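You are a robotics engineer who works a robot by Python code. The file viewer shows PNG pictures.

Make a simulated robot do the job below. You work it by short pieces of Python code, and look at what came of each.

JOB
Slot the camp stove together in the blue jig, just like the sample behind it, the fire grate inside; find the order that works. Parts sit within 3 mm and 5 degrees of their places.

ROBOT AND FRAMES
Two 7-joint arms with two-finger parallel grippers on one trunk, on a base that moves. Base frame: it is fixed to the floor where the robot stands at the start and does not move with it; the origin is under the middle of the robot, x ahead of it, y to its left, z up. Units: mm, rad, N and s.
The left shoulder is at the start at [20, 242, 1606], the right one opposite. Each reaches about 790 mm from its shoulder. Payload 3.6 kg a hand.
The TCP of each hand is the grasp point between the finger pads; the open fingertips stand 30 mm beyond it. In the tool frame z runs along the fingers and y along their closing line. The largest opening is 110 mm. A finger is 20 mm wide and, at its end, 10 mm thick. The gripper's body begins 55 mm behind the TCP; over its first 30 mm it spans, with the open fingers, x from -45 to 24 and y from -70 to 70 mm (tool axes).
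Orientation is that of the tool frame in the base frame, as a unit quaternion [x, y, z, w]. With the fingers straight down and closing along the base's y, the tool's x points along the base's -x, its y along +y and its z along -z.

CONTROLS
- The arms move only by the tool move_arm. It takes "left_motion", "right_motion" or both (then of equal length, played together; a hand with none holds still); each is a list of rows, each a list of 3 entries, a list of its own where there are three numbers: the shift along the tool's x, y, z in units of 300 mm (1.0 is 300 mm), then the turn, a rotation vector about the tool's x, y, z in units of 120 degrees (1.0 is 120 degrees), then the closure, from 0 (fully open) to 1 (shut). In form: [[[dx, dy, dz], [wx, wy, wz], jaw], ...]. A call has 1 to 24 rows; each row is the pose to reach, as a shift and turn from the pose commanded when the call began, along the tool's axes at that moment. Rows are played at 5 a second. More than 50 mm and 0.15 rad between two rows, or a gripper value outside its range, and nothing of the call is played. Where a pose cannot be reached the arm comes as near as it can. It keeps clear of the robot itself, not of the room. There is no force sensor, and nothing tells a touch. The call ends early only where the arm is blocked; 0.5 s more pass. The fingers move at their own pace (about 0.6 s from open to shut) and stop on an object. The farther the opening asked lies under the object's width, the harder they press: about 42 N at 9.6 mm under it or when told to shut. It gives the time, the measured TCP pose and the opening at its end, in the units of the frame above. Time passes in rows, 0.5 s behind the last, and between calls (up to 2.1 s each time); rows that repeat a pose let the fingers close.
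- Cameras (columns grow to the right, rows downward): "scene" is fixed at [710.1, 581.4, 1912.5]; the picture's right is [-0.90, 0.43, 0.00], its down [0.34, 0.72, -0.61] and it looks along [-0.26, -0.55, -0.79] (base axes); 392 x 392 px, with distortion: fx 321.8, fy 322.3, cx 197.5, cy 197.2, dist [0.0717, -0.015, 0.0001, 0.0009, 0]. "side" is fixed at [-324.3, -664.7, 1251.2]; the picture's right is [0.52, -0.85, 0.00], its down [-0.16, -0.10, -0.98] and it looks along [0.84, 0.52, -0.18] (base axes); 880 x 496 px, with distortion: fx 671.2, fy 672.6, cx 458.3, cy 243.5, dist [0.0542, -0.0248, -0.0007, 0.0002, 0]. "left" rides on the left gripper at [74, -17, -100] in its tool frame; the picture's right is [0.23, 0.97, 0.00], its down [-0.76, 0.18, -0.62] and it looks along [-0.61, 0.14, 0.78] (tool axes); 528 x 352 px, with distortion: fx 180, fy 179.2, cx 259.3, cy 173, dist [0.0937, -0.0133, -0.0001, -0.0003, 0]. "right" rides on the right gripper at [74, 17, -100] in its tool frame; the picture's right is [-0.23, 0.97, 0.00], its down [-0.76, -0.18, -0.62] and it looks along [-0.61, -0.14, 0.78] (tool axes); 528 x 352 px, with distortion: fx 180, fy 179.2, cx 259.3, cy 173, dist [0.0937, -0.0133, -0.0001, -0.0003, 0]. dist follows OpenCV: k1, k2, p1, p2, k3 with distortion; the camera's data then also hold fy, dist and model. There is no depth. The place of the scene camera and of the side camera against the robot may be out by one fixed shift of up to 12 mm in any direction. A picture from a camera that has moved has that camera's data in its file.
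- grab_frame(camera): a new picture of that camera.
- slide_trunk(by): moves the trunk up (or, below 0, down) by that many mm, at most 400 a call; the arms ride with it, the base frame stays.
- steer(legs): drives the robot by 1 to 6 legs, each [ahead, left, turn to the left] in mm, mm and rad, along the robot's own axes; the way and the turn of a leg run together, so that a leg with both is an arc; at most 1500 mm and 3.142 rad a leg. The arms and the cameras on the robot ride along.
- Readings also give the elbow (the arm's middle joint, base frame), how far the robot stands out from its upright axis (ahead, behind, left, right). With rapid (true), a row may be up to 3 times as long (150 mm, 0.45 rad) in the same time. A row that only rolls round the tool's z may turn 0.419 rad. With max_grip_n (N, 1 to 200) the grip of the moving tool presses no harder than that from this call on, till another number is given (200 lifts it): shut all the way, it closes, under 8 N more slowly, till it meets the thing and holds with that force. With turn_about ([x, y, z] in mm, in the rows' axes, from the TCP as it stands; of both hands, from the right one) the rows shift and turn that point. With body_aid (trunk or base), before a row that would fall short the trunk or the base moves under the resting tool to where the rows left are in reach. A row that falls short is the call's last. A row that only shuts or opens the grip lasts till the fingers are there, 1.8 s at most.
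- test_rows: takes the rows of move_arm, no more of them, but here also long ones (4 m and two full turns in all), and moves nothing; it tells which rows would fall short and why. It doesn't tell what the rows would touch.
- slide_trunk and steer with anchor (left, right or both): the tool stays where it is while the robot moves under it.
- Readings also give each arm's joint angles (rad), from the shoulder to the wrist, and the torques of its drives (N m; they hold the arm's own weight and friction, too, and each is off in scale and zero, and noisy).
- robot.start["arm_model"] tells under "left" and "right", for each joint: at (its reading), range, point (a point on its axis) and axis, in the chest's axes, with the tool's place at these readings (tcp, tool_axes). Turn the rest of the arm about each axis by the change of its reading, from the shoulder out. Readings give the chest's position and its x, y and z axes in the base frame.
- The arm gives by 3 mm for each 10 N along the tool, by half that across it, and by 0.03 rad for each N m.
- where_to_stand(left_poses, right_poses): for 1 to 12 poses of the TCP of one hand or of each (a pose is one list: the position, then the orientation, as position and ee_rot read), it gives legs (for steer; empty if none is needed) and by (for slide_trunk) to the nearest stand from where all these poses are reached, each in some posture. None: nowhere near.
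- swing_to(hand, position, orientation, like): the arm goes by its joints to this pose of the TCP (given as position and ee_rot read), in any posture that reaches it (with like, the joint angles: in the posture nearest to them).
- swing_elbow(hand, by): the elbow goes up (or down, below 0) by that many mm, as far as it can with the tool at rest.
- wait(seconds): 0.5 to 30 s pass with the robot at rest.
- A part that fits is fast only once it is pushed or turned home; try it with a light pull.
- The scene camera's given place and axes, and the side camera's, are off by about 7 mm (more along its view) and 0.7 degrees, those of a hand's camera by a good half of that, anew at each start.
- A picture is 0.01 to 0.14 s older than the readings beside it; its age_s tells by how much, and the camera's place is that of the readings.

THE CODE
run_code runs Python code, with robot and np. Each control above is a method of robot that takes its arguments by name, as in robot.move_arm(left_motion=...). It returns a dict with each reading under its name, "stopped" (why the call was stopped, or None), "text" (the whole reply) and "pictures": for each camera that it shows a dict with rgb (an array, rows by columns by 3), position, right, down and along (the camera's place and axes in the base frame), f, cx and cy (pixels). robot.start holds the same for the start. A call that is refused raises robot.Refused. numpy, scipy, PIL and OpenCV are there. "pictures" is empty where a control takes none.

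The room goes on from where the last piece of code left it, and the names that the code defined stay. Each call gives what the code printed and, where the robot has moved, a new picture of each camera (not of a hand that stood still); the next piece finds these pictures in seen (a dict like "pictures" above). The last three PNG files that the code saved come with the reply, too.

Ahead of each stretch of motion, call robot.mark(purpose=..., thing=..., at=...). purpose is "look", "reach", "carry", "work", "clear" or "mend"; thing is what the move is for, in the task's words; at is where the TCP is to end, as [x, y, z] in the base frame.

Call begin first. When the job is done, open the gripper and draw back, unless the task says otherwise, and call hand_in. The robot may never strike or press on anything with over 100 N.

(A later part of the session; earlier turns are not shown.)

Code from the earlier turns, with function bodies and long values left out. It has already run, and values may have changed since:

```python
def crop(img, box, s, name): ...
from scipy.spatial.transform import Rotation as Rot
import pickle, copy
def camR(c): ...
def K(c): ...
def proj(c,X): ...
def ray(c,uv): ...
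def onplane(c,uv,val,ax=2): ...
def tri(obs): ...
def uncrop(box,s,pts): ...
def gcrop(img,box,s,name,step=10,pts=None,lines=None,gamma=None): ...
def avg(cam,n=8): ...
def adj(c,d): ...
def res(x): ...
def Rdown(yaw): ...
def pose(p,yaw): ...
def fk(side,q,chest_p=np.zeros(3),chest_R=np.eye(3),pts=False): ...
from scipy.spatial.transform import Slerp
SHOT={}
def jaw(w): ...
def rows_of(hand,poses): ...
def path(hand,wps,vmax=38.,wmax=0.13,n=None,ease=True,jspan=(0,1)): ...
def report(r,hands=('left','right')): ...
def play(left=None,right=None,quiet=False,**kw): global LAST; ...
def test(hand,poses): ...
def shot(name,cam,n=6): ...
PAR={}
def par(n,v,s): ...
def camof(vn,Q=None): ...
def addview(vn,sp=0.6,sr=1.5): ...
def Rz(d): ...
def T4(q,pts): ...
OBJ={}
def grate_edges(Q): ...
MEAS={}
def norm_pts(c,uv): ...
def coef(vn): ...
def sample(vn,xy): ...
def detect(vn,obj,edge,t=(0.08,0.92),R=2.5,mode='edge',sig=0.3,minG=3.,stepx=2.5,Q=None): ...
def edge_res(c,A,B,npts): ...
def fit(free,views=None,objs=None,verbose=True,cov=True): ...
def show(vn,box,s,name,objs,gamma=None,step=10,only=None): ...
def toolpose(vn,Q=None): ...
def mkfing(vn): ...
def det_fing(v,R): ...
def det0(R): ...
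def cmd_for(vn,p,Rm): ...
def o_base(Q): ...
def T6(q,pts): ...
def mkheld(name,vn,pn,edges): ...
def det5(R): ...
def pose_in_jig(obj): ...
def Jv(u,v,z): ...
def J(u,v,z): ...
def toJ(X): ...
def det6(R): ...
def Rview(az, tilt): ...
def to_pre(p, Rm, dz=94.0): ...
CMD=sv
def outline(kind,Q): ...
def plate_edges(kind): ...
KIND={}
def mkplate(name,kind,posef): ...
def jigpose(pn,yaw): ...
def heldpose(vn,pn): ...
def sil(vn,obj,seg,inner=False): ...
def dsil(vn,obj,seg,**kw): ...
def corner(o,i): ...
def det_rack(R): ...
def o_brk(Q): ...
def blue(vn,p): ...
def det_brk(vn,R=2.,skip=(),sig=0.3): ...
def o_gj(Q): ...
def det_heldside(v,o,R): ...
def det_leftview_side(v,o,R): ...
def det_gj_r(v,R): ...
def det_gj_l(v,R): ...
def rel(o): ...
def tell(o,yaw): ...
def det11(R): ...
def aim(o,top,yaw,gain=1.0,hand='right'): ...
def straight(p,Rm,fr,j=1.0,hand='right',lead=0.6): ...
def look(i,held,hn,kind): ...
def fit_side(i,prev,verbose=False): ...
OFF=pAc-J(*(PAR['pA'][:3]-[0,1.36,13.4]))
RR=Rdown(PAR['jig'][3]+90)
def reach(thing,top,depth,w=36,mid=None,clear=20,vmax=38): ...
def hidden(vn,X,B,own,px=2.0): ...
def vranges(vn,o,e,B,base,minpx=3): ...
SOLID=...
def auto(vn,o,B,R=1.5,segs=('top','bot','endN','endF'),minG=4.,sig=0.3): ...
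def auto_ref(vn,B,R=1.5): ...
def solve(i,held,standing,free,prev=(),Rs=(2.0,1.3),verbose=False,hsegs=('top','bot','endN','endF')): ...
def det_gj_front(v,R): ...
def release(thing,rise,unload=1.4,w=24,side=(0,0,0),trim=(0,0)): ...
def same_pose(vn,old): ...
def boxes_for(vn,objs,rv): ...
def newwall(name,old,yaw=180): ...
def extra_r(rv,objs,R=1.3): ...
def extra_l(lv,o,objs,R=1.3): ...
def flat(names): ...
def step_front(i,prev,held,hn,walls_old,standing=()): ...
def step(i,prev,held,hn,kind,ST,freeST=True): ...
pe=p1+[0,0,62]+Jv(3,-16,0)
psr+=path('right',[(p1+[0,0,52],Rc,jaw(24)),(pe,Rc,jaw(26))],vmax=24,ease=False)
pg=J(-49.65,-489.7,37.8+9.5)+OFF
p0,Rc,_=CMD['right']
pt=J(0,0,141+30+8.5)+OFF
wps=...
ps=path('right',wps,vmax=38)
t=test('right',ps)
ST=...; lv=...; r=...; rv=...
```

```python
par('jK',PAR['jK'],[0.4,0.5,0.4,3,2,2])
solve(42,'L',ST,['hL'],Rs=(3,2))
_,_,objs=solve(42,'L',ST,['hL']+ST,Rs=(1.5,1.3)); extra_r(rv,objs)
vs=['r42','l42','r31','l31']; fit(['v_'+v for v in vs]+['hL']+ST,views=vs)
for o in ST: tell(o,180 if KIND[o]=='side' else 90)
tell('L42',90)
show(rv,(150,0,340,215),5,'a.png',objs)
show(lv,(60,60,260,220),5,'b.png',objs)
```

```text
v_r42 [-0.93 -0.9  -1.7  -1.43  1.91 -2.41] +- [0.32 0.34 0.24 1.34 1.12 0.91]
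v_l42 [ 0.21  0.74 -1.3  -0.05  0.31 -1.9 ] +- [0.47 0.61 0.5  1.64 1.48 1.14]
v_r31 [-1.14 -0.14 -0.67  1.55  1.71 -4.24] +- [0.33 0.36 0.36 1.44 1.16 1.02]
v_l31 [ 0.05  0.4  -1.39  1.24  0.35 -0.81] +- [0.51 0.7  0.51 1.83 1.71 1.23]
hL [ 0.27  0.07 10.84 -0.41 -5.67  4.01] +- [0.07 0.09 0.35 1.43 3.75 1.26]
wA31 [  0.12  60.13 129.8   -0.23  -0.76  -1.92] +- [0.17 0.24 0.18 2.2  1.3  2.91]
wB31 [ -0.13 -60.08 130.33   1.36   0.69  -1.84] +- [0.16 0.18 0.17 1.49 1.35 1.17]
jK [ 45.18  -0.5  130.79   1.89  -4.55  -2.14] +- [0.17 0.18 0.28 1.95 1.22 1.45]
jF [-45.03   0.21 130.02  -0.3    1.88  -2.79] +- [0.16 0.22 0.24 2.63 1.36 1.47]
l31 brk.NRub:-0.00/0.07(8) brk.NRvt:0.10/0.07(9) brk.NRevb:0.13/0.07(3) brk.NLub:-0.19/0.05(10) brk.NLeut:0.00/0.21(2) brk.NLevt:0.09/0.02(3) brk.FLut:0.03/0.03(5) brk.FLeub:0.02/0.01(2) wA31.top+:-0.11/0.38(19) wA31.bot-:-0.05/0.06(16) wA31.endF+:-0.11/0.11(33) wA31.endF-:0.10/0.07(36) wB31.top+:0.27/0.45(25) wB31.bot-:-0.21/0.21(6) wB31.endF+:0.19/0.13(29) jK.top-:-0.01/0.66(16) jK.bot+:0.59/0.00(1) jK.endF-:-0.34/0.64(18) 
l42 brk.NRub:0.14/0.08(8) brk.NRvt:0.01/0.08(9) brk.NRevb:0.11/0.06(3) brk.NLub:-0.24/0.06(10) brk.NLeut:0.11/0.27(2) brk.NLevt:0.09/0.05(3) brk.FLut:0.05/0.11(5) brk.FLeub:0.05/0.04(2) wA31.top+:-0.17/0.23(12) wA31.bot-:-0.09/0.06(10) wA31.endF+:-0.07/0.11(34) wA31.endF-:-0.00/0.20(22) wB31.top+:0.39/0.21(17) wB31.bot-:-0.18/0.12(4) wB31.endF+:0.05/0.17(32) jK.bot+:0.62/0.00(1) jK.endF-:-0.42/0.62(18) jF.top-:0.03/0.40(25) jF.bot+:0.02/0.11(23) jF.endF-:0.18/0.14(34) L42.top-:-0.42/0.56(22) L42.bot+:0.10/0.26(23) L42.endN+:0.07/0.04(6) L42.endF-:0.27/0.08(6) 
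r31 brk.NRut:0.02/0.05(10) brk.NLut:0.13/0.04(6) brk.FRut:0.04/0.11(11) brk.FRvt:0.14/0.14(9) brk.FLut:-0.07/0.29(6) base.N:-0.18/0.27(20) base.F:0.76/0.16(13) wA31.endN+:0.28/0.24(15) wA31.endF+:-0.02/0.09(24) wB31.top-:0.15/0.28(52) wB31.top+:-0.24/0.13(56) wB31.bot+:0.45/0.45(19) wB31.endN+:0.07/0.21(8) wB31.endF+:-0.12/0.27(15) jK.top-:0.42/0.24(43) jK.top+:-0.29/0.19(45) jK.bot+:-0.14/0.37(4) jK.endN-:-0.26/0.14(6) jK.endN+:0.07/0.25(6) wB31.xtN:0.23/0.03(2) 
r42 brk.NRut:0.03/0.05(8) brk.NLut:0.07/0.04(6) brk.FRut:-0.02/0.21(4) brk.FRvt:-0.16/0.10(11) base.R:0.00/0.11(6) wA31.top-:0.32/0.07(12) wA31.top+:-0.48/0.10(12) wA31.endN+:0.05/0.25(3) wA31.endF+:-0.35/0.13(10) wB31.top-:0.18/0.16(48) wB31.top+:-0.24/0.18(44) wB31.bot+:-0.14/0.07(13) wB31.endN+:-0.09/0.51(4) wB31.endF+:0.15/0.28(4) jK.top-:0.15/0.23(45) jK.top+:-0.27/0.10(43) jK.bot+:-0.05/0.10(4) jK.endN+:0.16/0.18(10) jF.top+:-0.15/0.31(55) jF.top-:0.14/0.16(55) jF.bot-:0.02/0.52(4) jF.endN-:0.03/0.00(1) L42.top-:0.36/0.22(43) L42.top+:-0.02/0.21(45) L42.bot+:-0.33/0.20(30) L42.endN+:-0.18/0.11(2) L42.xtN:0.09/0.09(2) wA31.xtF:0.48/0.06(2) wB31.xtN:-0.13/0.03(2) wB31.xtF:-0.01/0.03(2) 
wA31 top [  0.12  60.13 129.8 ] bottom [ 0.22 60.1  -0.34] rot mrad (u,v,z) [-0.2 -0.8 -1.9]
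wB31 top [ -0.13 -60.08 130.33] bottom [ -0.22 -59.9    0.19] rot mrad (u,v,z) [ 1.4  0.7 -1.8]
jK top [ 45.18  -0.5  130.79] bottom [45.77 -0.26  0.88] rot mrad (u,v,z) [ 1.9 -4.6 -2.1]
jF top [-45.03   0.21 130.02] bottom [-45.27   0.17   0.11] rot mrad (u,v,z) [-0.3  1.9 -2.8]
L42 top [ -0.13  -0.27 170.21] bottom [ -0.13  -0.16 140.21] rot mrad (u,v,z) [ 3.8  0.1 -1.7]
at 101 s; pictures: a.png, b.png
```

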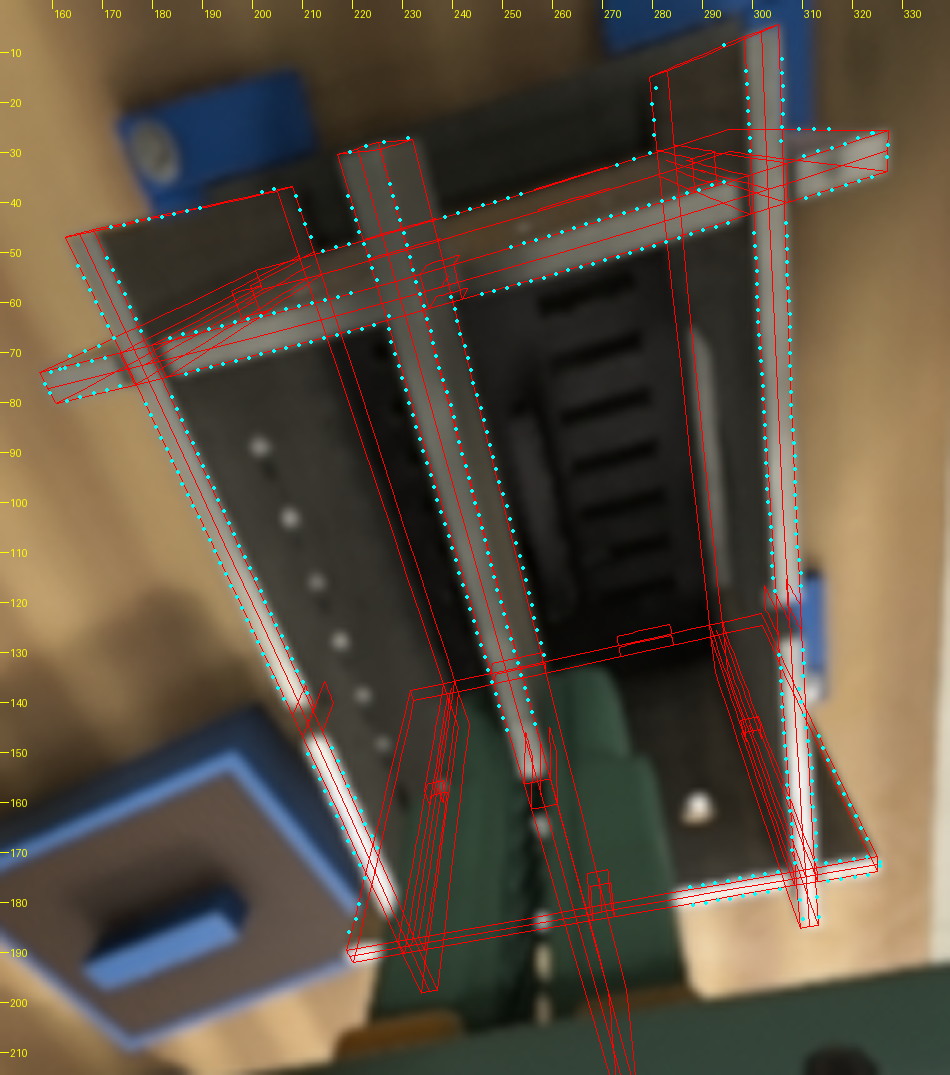

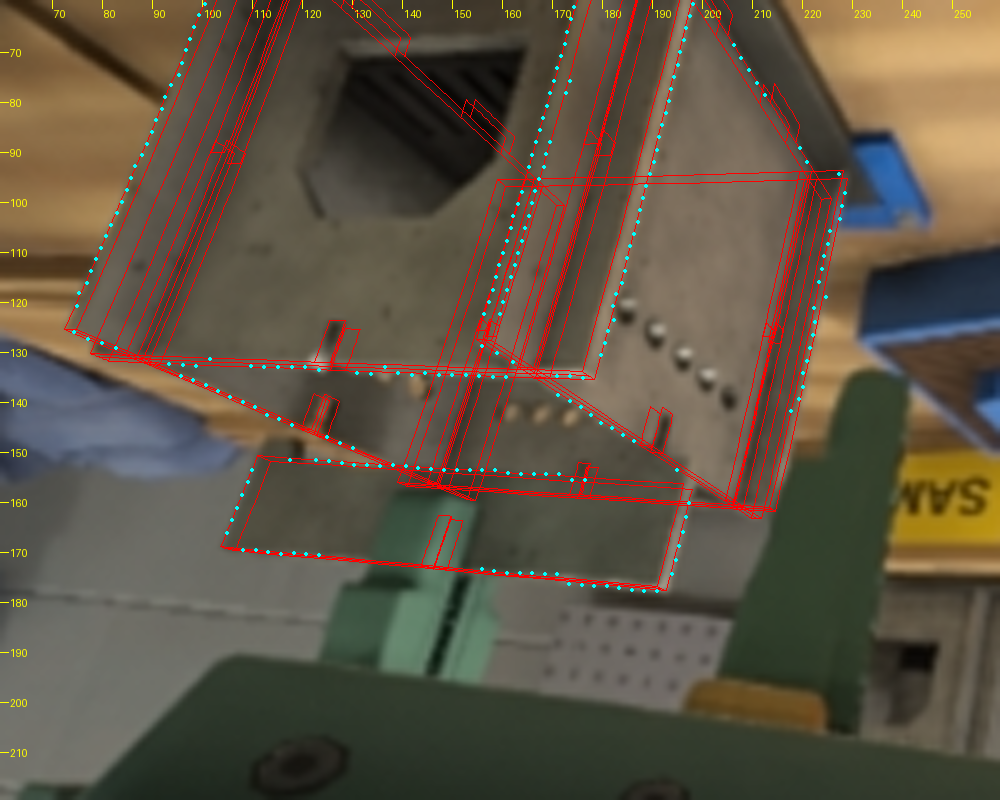

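```python
p,Rm=aim('L42',(0.0,-0.15,155.7),90-0.11)
R0=CMD['right'][1]
print(toJ(p),toJ(CMD['right'][0]), (R0.inv()*Rm).as_rotvec())
Rm=Slerp([0,1],Rot.concatenate([R0,Rm]))(0.6)
ps=straight(p,Rm,[0.2,0.5,0.72,0.88,1.0],lead=0.4)
robot.mark(purpose='carry',thing='long bar',at=[float(a) for a in p])
r=play(right=ps)
rv,lv,objs=step(43,[42],'L','hL','long',ST)
show(rv,(130,0,340,215),5,'a.png',objs)
show(lv,(60,60,260,220),5,'b.png',objs)
```

```text
[  0.586   2.231 166.883] [  0.461   2.07  181.397] [0.    0.004 0.   ]
right pos [ 446.    93.7 1023.7] J [  0.24    3.357 165.901] read-cmd [-0.592  1.018 -0.981] drot mrad [-1.866 -1.327  1.858] w 3.6
   q [0.766, 0.553, -0.881, 1.881, 1.841, -2.412, 1.124] tau [10.49, 2.68, 4.68, 6.18, 0.28, -0.17, 0.2] elbow [542.8, -166.9, 1144.9]
t 102.3 stopped None chest [100.1, -158.9, 1339.4] base [91.5, -174.9, 1.042]
wA31 top [  0.34  60.03 129.76] bottom [ 0.45 60.08 -0.38] rot mrad (u,v,z) [ 0.3 -0.9  0.6]
wB31 top [  0.   -59.94 130.1 ] bottom [ -0.12 -60.18  -0.04] rot mrad (u,v,z) [-1.9  1.  -1.4]
jK top [ 44.97  -0.27 131.05] bottom [45.7  -0.26  1.14] rot mrad (u,v,z) [ 0.1 -5.6 -2.6]
jF top [-44.9    0.26 129.93] bottom [-45.17   0.21   0.02] rot mrad (u,v,z) [-0.4  2.1 -2.8]
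L43 top [  0.15   1.41 155.6 ] bottom [  0.1    1.36 125.6 ] rot mrad (u,v,z) [-1.5  1.6 -1.1]
[ 0.249  0.077 10.703 -1.3   -3.226  4.243] [-0.885  0.435 -2.275 -1.146  1.156 -3.647] [ 0.091  0.77  -1.186  0.369  0.032 -1.446]
at 102 s; pictures: scene, right, side, a.png, b.png
```

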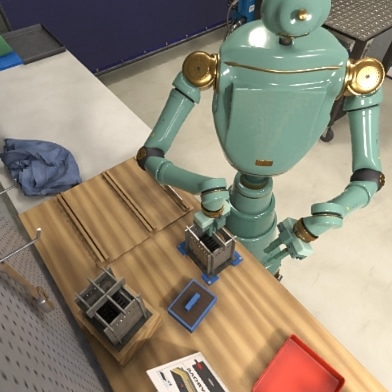

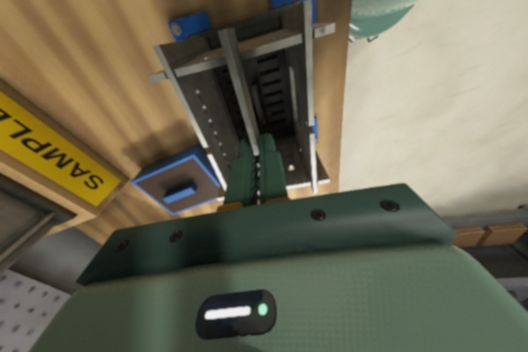

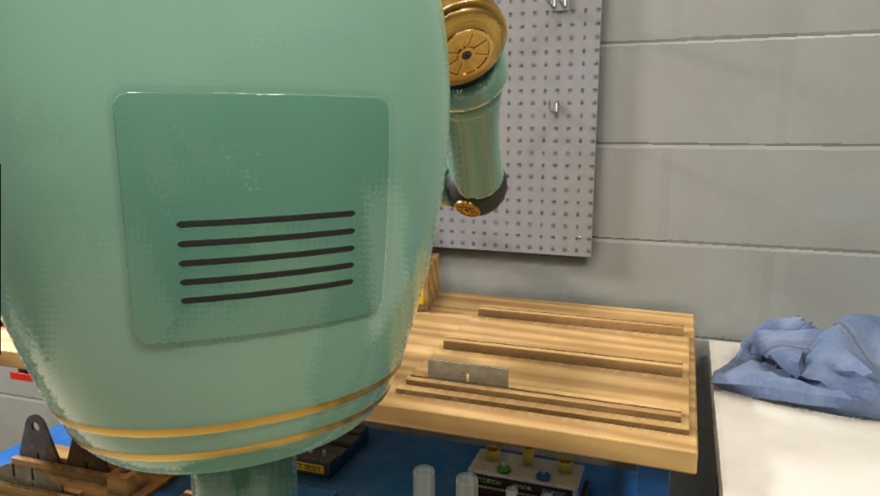

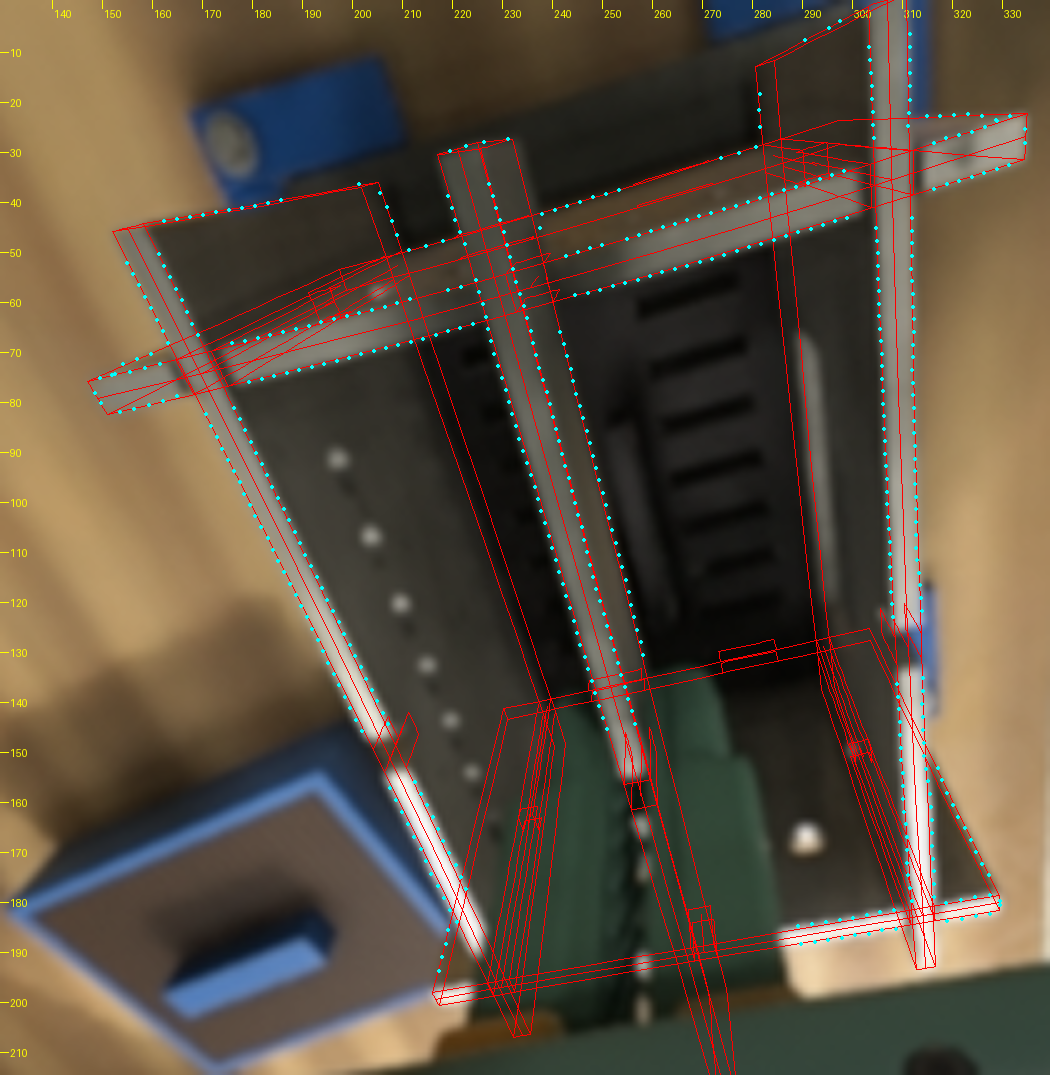

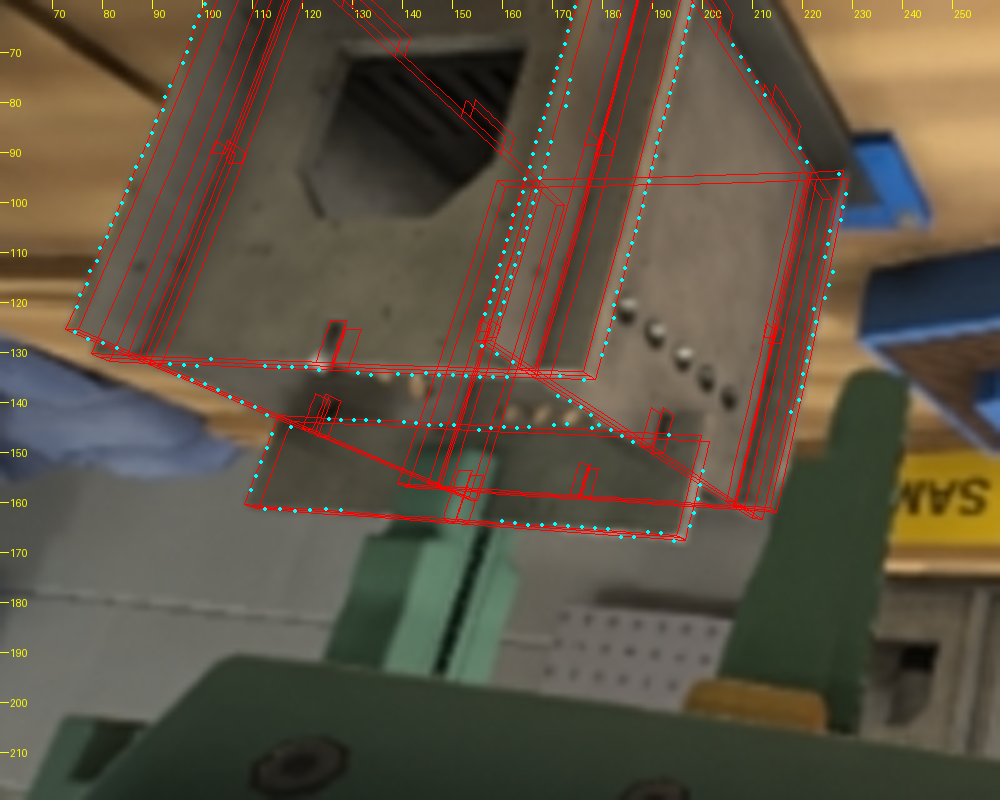

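```python
p,Rm=aim('L43',(0.15,-0.05,146.7),90-0.11)
R0=CMD['right'][1]
print(toJ(p),toJ(CMD['right'][0]), (R0.inv()*Rm).as_rotvec())
Rm=Slerp([0,1],Rot.concatenate([R0,Rm]))(0.6)
ps=straight(p,Rm,[0.2,0.5,0.75,0.92,1.0],lead=0.4)
robot.mark(purpose='work',thing='long bar',at=[float(a) for a in p])
r=play(right=ps)
rv,lv,objs=step(44,[42,43],'L','hL','long',ST)
show(rv,(130,0,340,215),5,'a.png',objs)
show(lv,(60,60,260,220),5,'b.png',objs)
```

```text
[  0.568   0.757 157.983] [  0.586   2.231 166.883] [ 0.002 -0.002  0.001]
right pos [ 446.7   91.6 1015.4] J [  0.445   1.152 157.601] read-cmd [-0.21   0.357 -0.382] drot mrad [-1.406 -1.854  2.345] w 3.6
   q [0.738, 0.552, -0.871, 1.88, 1.805, -2.395, 1.098] tau [9.71, 3.41, 4.09, 6.41, 0.3, -0.19, 0.09] elbow [541.4, -174.0, 1140.1]
t 103.4 stopped None chest [100.0, -159.0, 1339.5] base [91.5, -174.9, 1.042]
wA31 top [  0.45  60.02 129.72] bottom [ 0.56 60.01 -0.42] rot mrad (u,v,z) [-0.1 -0.9  1.8]
wB31 top [  0.06 -59.99 130.03] bottom [ -0.1  -60.19  -0.11] rot mrad (u,v,z) [-1.6  1.2 -1.4]
jK top [ 44.85  -0.3  131.27] bottom [45.62 -0.3   1.36] rot mrad (u,v,z) [-0.  -5.9 -2.8]
jF top [-44.82   0.24 129.85] bottom [-45.12   0.14  -0.06] rot mrad (u,v,z) [-0.7  2.3 -2.8]
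L44 top [  0.24  -0.4  147.79] bottom [  0.22  -0.42 117.79] rot mrad (u,v,z) [-0.8  0.5 -1.2]
[ 0.236  0.087 10.539 -1.949 -1.908  4.533] [-0.772 -1.456 -1.024  0.466  1.63  -2.112] [ 0.17   0.596 -0.962  0.534  0.439 -2.111]
at 103 s; pictures: scene, right, side, a.png, b.png
```

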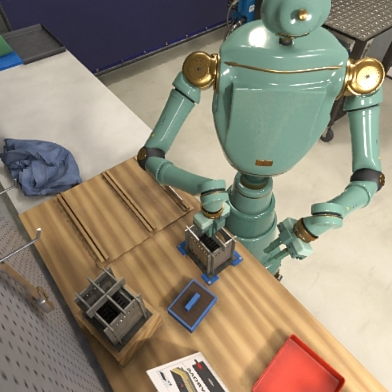

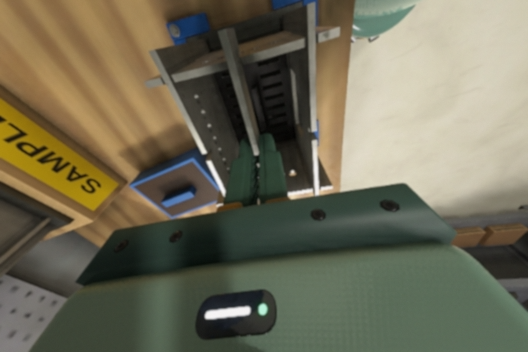

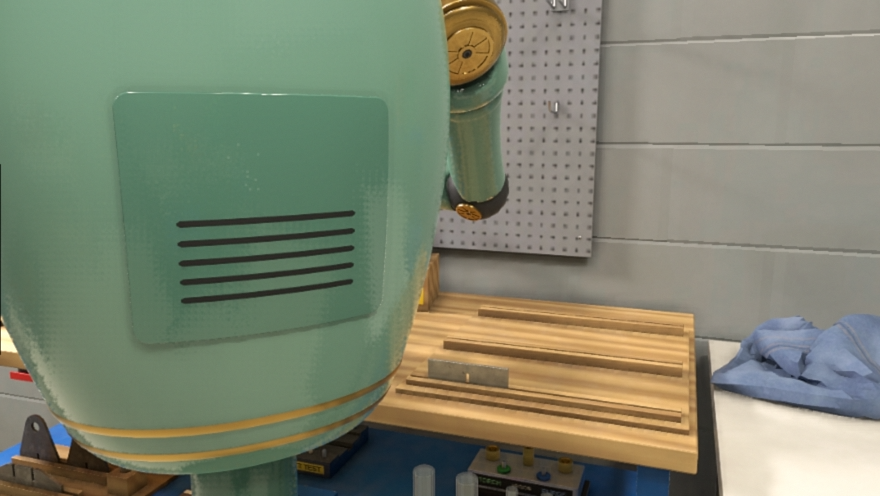

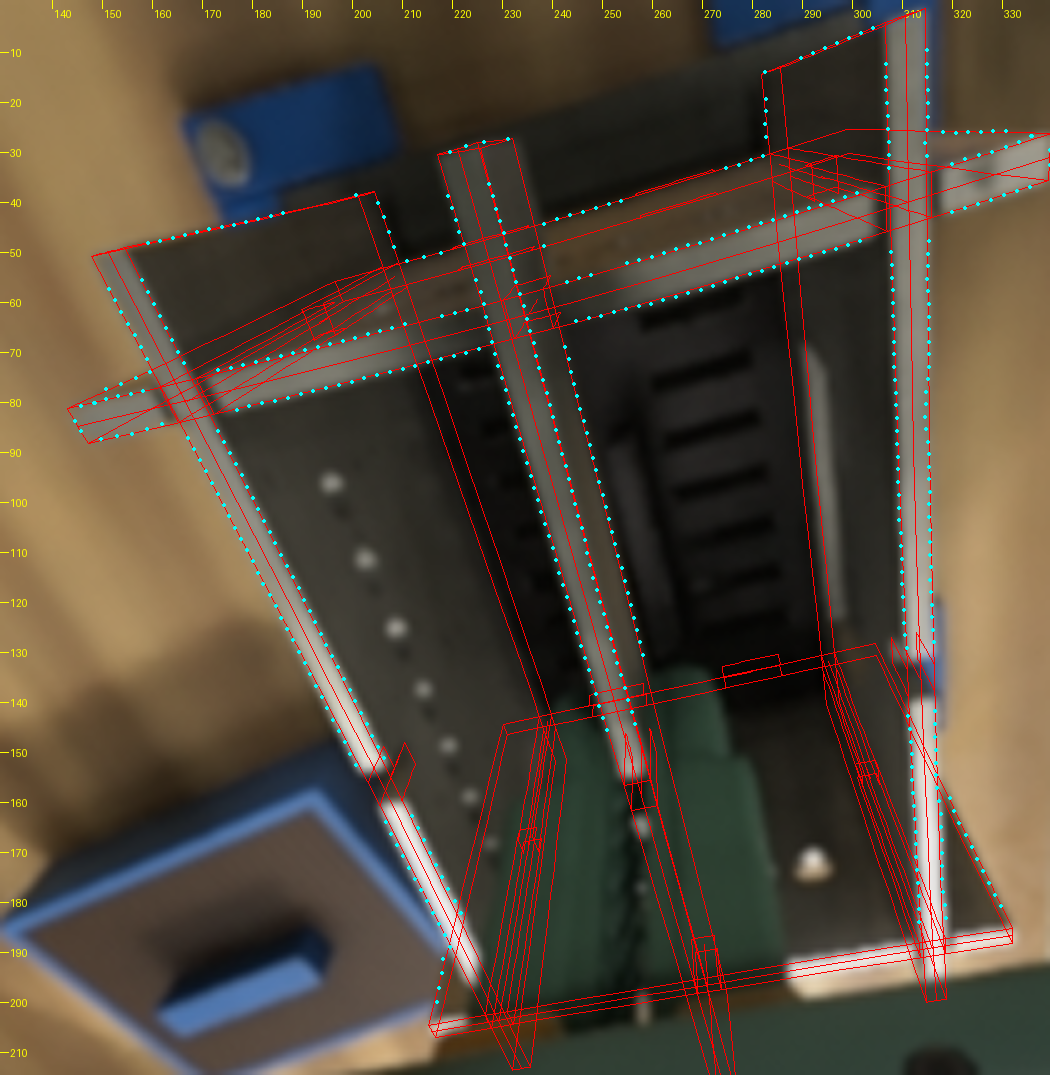

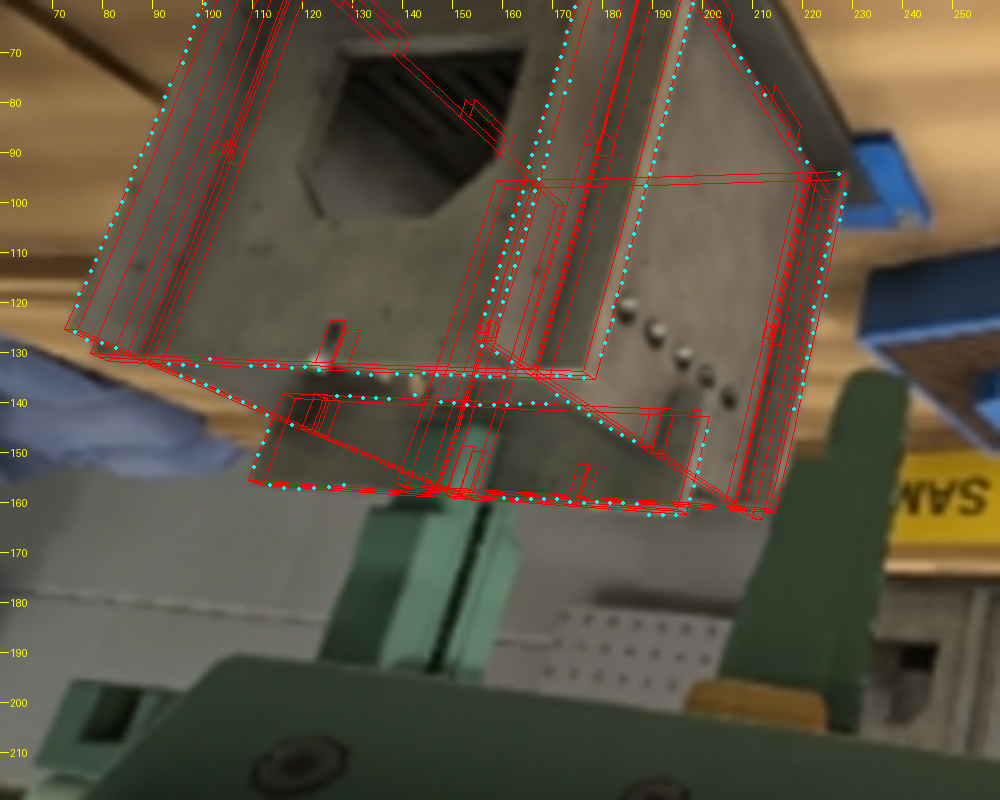

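```python
p0,Rc,_=CMD['right']; p1=p0+Jv(-0.1,0.35,0.4); pe=p1+[0,0,38]+Jv(2,-16,0)
psr=[(p1,Rc,jaw(7.5)),(p1+[0,0,2],Rc,jaw(11)),(p1+[0,0,8],Rc,jaw(24))]
sv=copy.deepcopy(CMD['right']); CMD['right']=list(psr[-1])
psr+=path('right',[(p1+[0,0,30],Rc,jaw(24)),(pe,Rc,jaw(26))],vmax=24,ease=False)
CMD['right']=list(psr[-1])
pg=J(-49.69+0.8,-289.76+21,37.8+9.5)+OFF; pa=pg+[0,0,40]
sl=Slerp([0,1],Rot.concatenate([Rc,RR]))
ps=path('right',[(J(4,-110,192)+OFF,sl(0.5),jaw(32)),(J(-10,-205,140)+OFF,RR,jaw(36)),(pa+Jv(12,14,12),RR,jaw(36)),(pa,RR,jaw(36))],vmax=38)
ps+=[(pa+f*(pg-pa),RR,jaw(36+f*(20-36))) for f in (0.28,0.62,0.88,1.0)]
CMD['right']=sv
for a in psr+ps: print(np.round(toJ(a[0]),1), round(a[2],2))
print(len(psr),len(ps))
t=test('right',psr+ps)
if 'every row' in t['text']:
    robot.mark(purpose='clear',thing='long bar',at=[float(a) for a in pe])
    r=play(right=psr)
    shot('r45','right'); addview('r45',1.5,3); shot('l45','left'); addview('l45',1.5,3); same_pose('l45','l44')
    if not r['stopped']:
        robot.mark(purpose='reach',thing='short bar',at=[float(a) for a in pg])
        r=play(right=ps)
        shot('r46','right'); addview('r46',1.5,3); shot('l46','left'); addview('l46',1.5,3); same_pose('l46','l44')
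        mkplate('S','short',jigpose('pS',90))
        show('r46',(150,0,400,215),4,'a.png',['S'])
        gcrop(SHOT['l46']['rgb'],(60,40,260,185),5,'b.png')
        gcrop(SHOT['r45']['rgb'],(150,0,400,215),4,'c.png')
```

```text
[  0.5   1.1 158.4] 0.93
[  0.5   1.1 160.4] 0.9
[  0.5   1.1 166.4] 0.78
[  0.5   1.1 187.1] 0.78
[  2.5 -14.9 196.4] 0.76
[  3.4 -26.  196.3] 0.76
[  5.5 -58.4 195.5] 0.74
[  5.2 -99.4 193.1] 0.71
[   1.1 -137.8  183.5] 0.7
[  -4.  -174.6  160.5] 0.68
[ -11.2 -209.   136.2] 0.67
[ -27.2 -239.2  111.4] 0.67
[ -42.4 -260.2   93.4] 0.67
[ -48.4 -266.7   87.7] 0.67
[ -48.4 -266.7   76.5] 0.71
[ -48.4 -266.7   62.9] 0.76
[ -48.4 -266.7   52.5] 0.8
[ -48.4 -266.7   47.7] 0.82
5 13
every row is in reach
right pos [ 452.    76.8 1053.4] J [  2.243 -14.465 195.601] read-cmd [-0.316  0.366 -0.782] drot mrad [-2.649 -3.42   2.345] w 26.1
   q [0.85, 0.646, -0.927, 1.977, 1.977, -2.421, 1.21] tau [10.67, 3.1, 4.49, 4.61, 0.43, -0.21, 0.16] elbow [564.2, -177.2, 1169.9]
t 105.1 stopped None chest [99.9, -158.7, 1339.4] base [91.5, -174.9, 1.042]
right pos [ 460.1 -180.4  904. ] J [ -48.321 -266.776   46.201] read-cmd [ 0.125 -0.059 -1.496] drot mrad [-3.133  2.486  1.732] w 20.2
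   q [-0.368, 1.164, -0.473, 2.32, 1.079, -1.511, 0.59] tau [2.5, 10.91, 2.31, 6.79, 0.35, -0.15, 0.12] elbow [545.3, -437.4, 1201.8]
t 108.4 stopped None chest [99.7, -157.9, 1338.2] base [91.5, -174.9, 1.042]
at 108 s; pictures: scene, right, side, a.png, b.png, c.png
```

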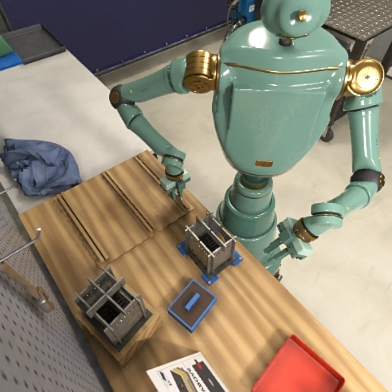

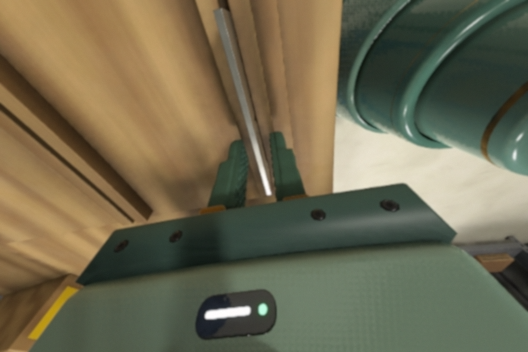

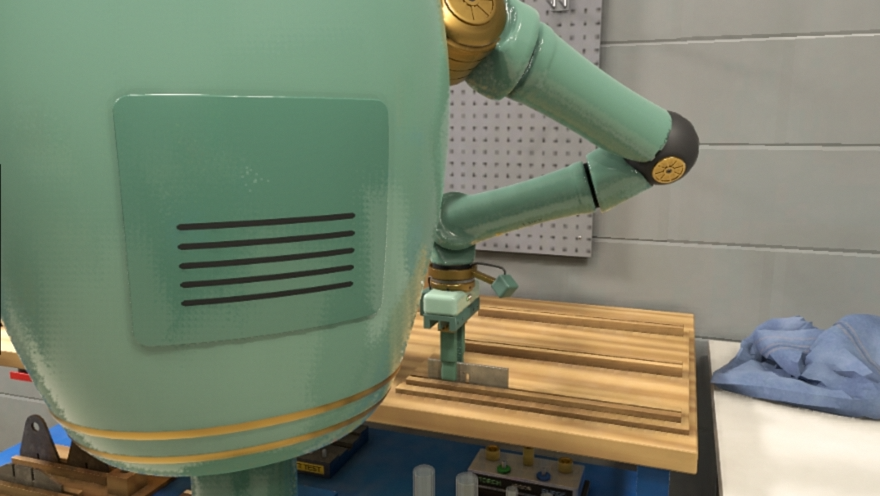

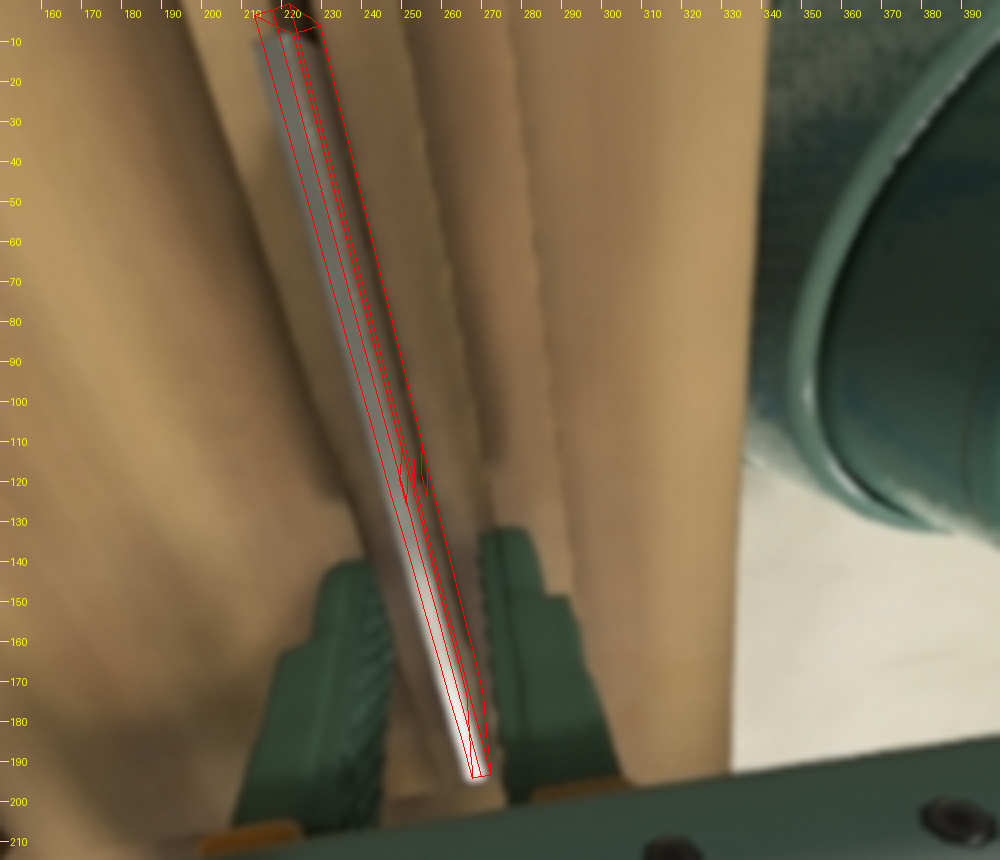

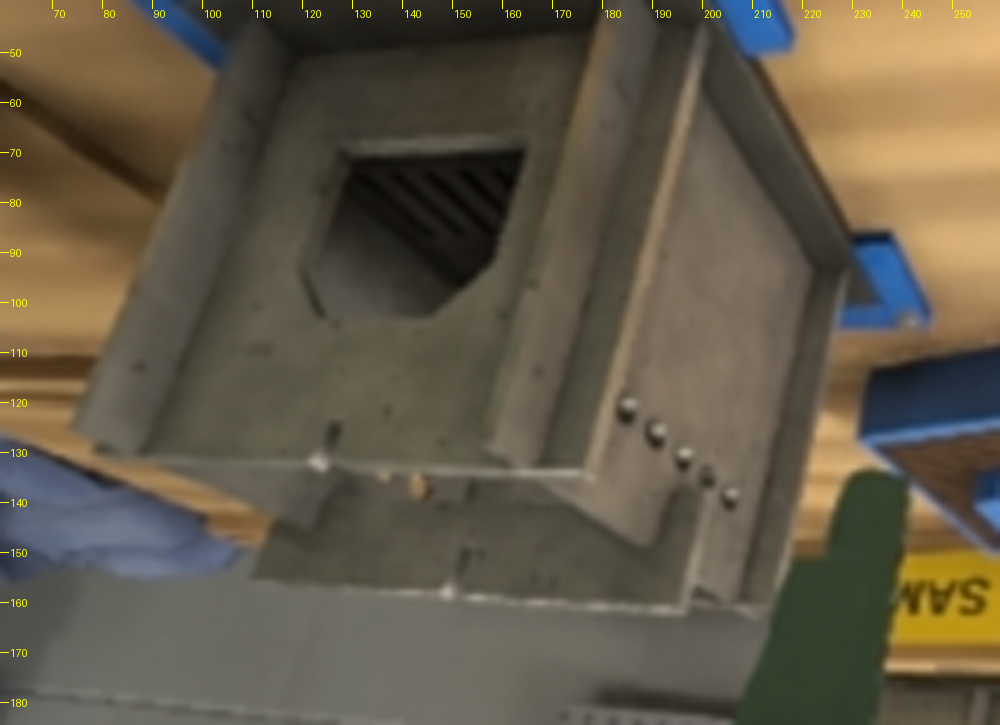

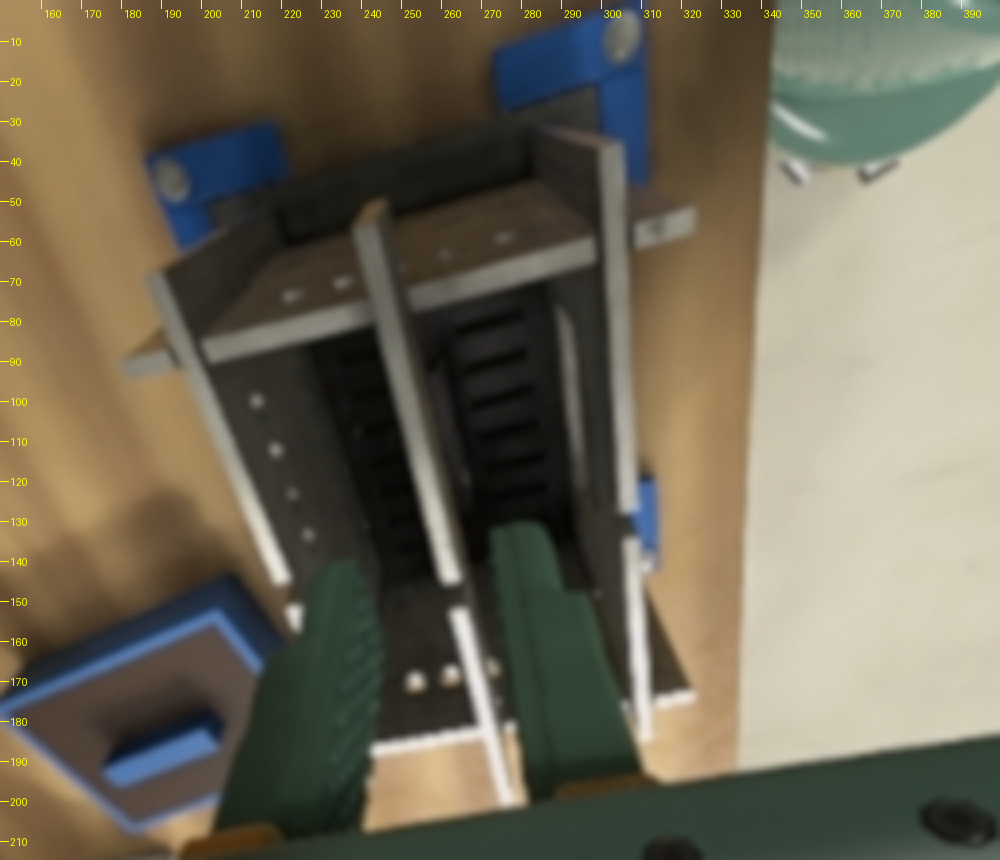

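```python
p0,Rc,_=CMD['right']
r=play(right=[(p0,Rc,1.0)])
shot('r47','right'); addview('r47',1.5,3)
par('hS',[21.5,0.1,9.5,-0.5,0,4.2],[3,0.15,2,1.5,8,1.5]); mkplate('S47','short',heldpose('r47','hS'))
show('r47',(180,0,330,215),5,'a.png',['S47'])
# long bar as it stands
par('jL',[0.2,-0.3,147.9,0,0,-1.5],[0.5,2,0.4,2,25,3]); mkplate('jL','long',jigpose('jL',90))
ST=['wA31','wB31','jK','jF','jL']
det_brk('r45',3.5); fit(['v_r45'],views=['r45'],objs=['brk'],verbose=False)
solve(45,None,ST,['jL'],Rs=(3,2)); solve(45,None,ST,ST,Rs=(1.3,)); extra_r('r45',ST)
for o in ('jK','jF','jL'): detect('r45',o,'xtN',t=(0.3,0.7),R=1.5,sig=0.4)
fit(['v_r45','v_l45','v_r42','v_l42']+ST,views=['r45','l45','r42','l42'],verbose=False)
for o in ST: tell(o,180 if KIND[o]=='side' else 90)
show('r45',(170,20,340,215),5,'b.png',ST)
RS=Rot.from_euler('z',np.pi/2)*RR
pt=J(-21.5,0,158+30+9.5)+OFF
sl=Slerp([0,1],Rot.concatenate([RR,RS]))
wps=[(p0+Jv(0.8,0,26),RR,1.0),(J(-18,-228,128)+OFF,sl(0.16),1.0),(J(0,-175,200)+OFF,sl(0.45),1.0),(pt+Jv(6,-50,8),sl(0.88),1.0),(pt+[0,0,1],RS,1.0)]
ps=path('right',wps,vmax=38)
for a in ps:
    ends=[toJ(a[0]+a[1].apply([x,0,39.5])) for x in (-38.5,81.5)]
    print(np.round(toJ(a[0]),1),round((RR.inv()*a[1]).magnitude(),2),np.round(ends[0]),np.round(ends[1]))
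t=test('right',ps)
```

```text
right pos [ 459.9 -180.8  904.1] J [ -48.606 -267.12    46.301] read-cmd [-0.075 -0.459 -1.396] drot mrad [-3.133  2.486  1.732] w 3.0
   q [-0.37, 1.166, -0.473, 2.32, 1.079, -1.511, 0.59] tau [2.6, 11.08, 1.98, 6.44, 0.36, -0.2, 0.22] elbow [543.4, -434.7, 1203.2]
t 109.0 stopped None chest [99.6, -158.0, 1338.2] base [91.5, -174.9, 1.042]
wA31 top [  0.26  60.04 129.85] bottom [ 0.33 60.14 -0.29] rot mrad (u,v,z) [ 0.8 -0.5 -0.7]
wB31 top [ -0.06 -59.98 130.19] bottom [ -0.17 -60.08   0.05] rot mrad (u,v,z) [-0.8  0.8 -1.6]
jK top [ 44.85  -0.35 131.1 ] bottom [45.65 -0.07  1.19] rot mrad (u,v,z) [ 2.1 -6.1 -2.3]
jF top [-44.96   0.24 130.06] bottom [-45.35   0.19   0.15] rot mrad (u,v,z) [-0.5  3.  -3.4]
jL top [  0.14  -0.86 147.36] bottom [  2.45  -0.87 117.45] rot mrad (u,v,z) [ -0.3 -77.   -3.2]
[ -48.3 -266.7   58.4] 0.0 [ -48. -228.   19.] [ -48. -348.   19.]
[ -44.6 -263.7   85.8] 0.05 [ -47. -225.   46.] [ -41. -345.   46.]
[ -24.5 -238.   115.7] 0.19 [ -32. -200.   76.] [  -9. -318.   76.]
[ -13.8 -216.6  142.5] 0.32 [ -26. -180.  103.] [  12. -294.  103.]
[  -7.9 -201.2  170.7] 0.46 [ -25. -167.  131.] [  28. -274.  131.]
[  -3.  -186.3  192.9] 0.6 [ -25. -154.  153.] [  43. -253.  153.]
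[   1.3 -168.4  200.9] 0.74 [ -25. -140.  161.] [  56. -229.  161.]
[   2.  -147.1  202.8] 0.88 [ -28. -122.  163.] [  65. -199.  163.]
[  -1.3 -123.   204.3] 1.02 [ -34. -103.  165.] [  68. -166.  165.]
[ -6.6 -96.4 205.3] 1.15 [-42. -81. 166.] [  68. -129.  166.]
[-12.1 -67.5 205.8] 1.29 [-49. -57. 166.] [ 66. -90. 166.]
[-16.5 -35.9 205.1] 1.43 [-55. -31. 166.] [ 64. -47. 166.]
[-19.9  -7.7 200.6] 1.54 [-58.  -6. 161.] [ 62. -11. 161.]
[-21.    2.1 198.9] 1.57 [-60.   2. 159.] [ 60.   2. 159.]
every row is in reach
at 109 s; pictures: scene, right, side, a.png, b.png
```

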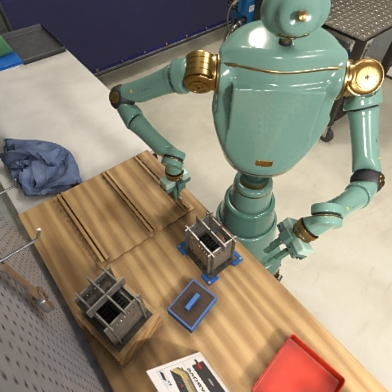

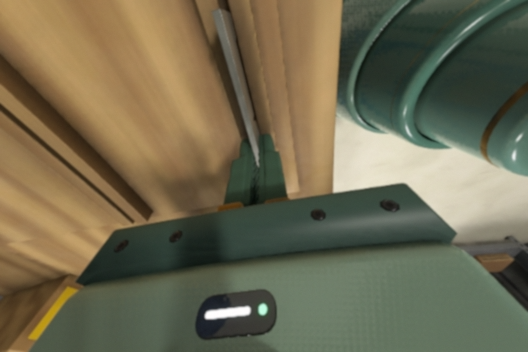

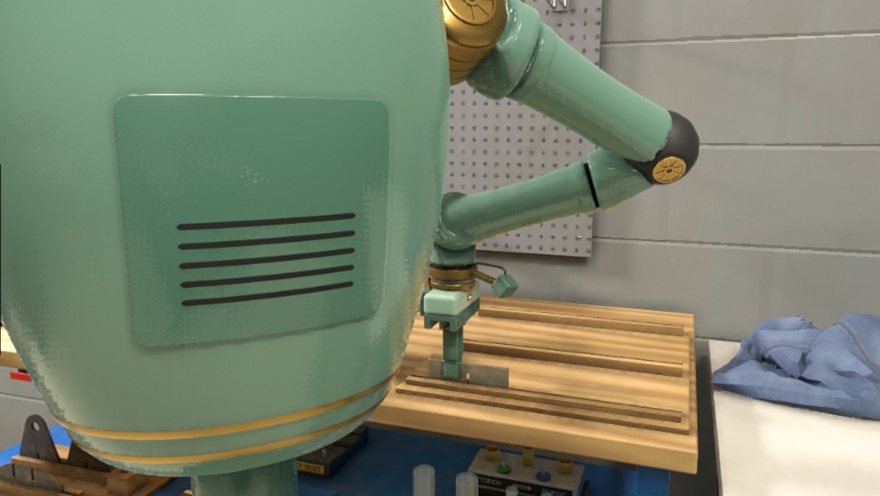

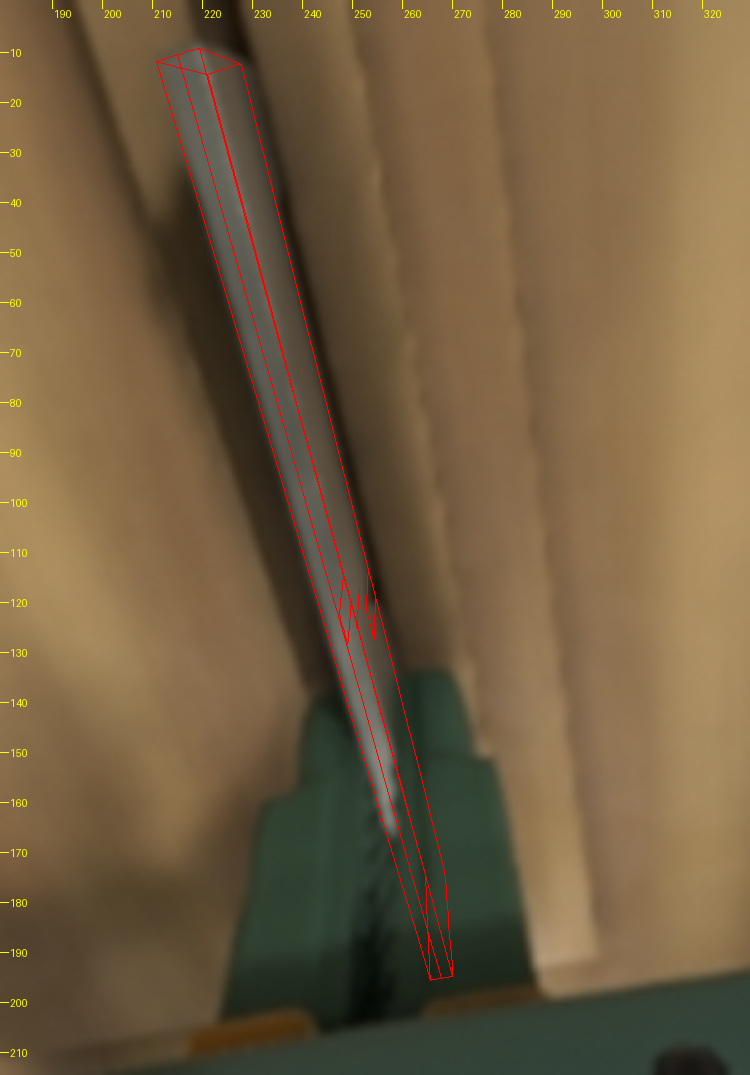

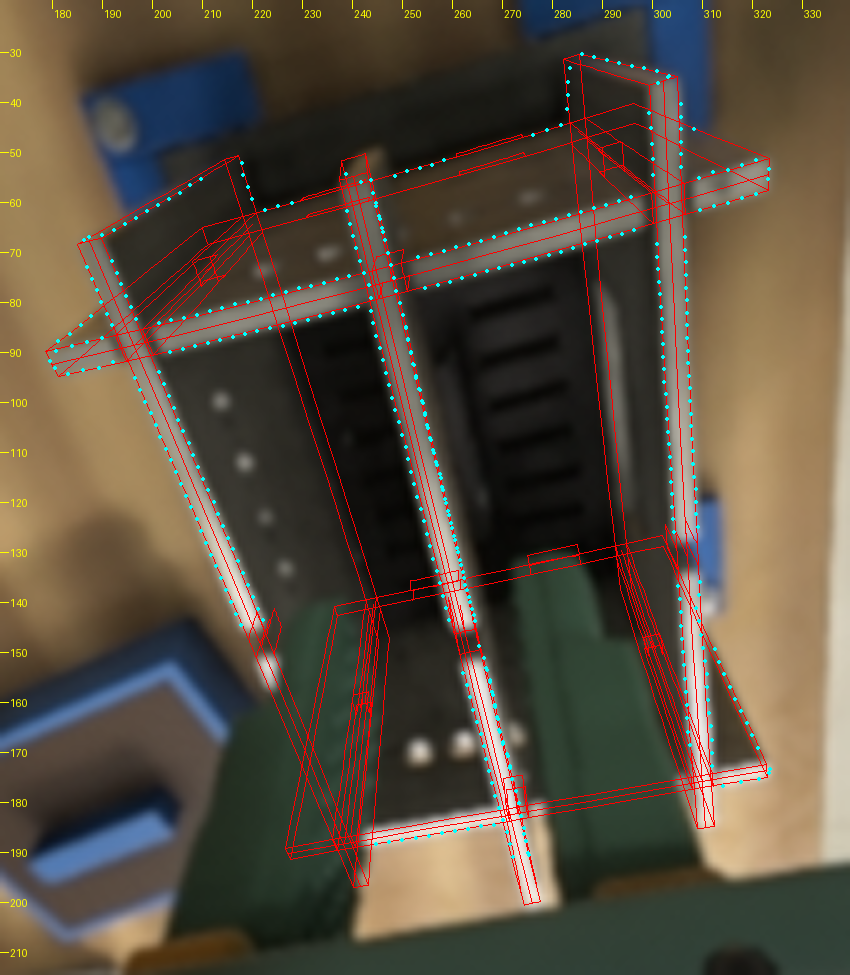

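```python
robot.mark(purpose='carry',thing='short bar',at=[float(a) for a in ps[-1][0]])
r=play(right=ps)
for k in [k for k in MEAS if k[1]=='jL']: MEAS.pop(k)
par('jL',[0.2,-0.5,147.9,0,0,-2],[0.4,1.5,0.3,2,3,3])
for v in ('r45','l45'):
    B=boxes_for(v,ST,'r45'); auto(v,'jL',B,1.3)
detect('r45','jL','xtN',t=(0.3,0.7),R=1.5,sig=0.4)
fit(['v_r45','v_l45','jL'],views=['r45','l45'],verbose=False); tell('jL',90)
par('hS',[22,0.1,9.5,-0.5,0,4.2],[3,0.15,2,1.5,12,1.5])
rv,lv,ob=look(48,'S','hS','short'); same_pose(lv,'l45')
show(rv,(120,0,400,215),4,'a.png',ST+['S48'])
show(lv,(60,60,260,220),5,'b.png',ST+['S48'])
```

```text
right pos [ 425.9   87.3 1054.3] J [-20.788   1.692 196.501] read-cmd [ 0.331 -0.311 -2.396] drot mrad [-5.961 -0.686  5.305] w 3.0
   q [0.876, 0.579, -0.969, 1.972, 1.995, -2.456, -0.274] tau [11.38, 2.12, 4.74, 4.99, 0.37, -0.23, 0.13] elbow [557.5, -157.6, 1166.4]
t 112.3 stopped None chest [99.8, -157.9, 1338.7] base [91.5, -174.9, 1.042]
jL top [  0.06  -0.41 147.82] bottom [  0.03  -0.41 117.82] rot mrad (u,v,z) [ 0.1  1.  -3.3]
at 112 s; pictures: scene, right, side, a.png, b.png
```

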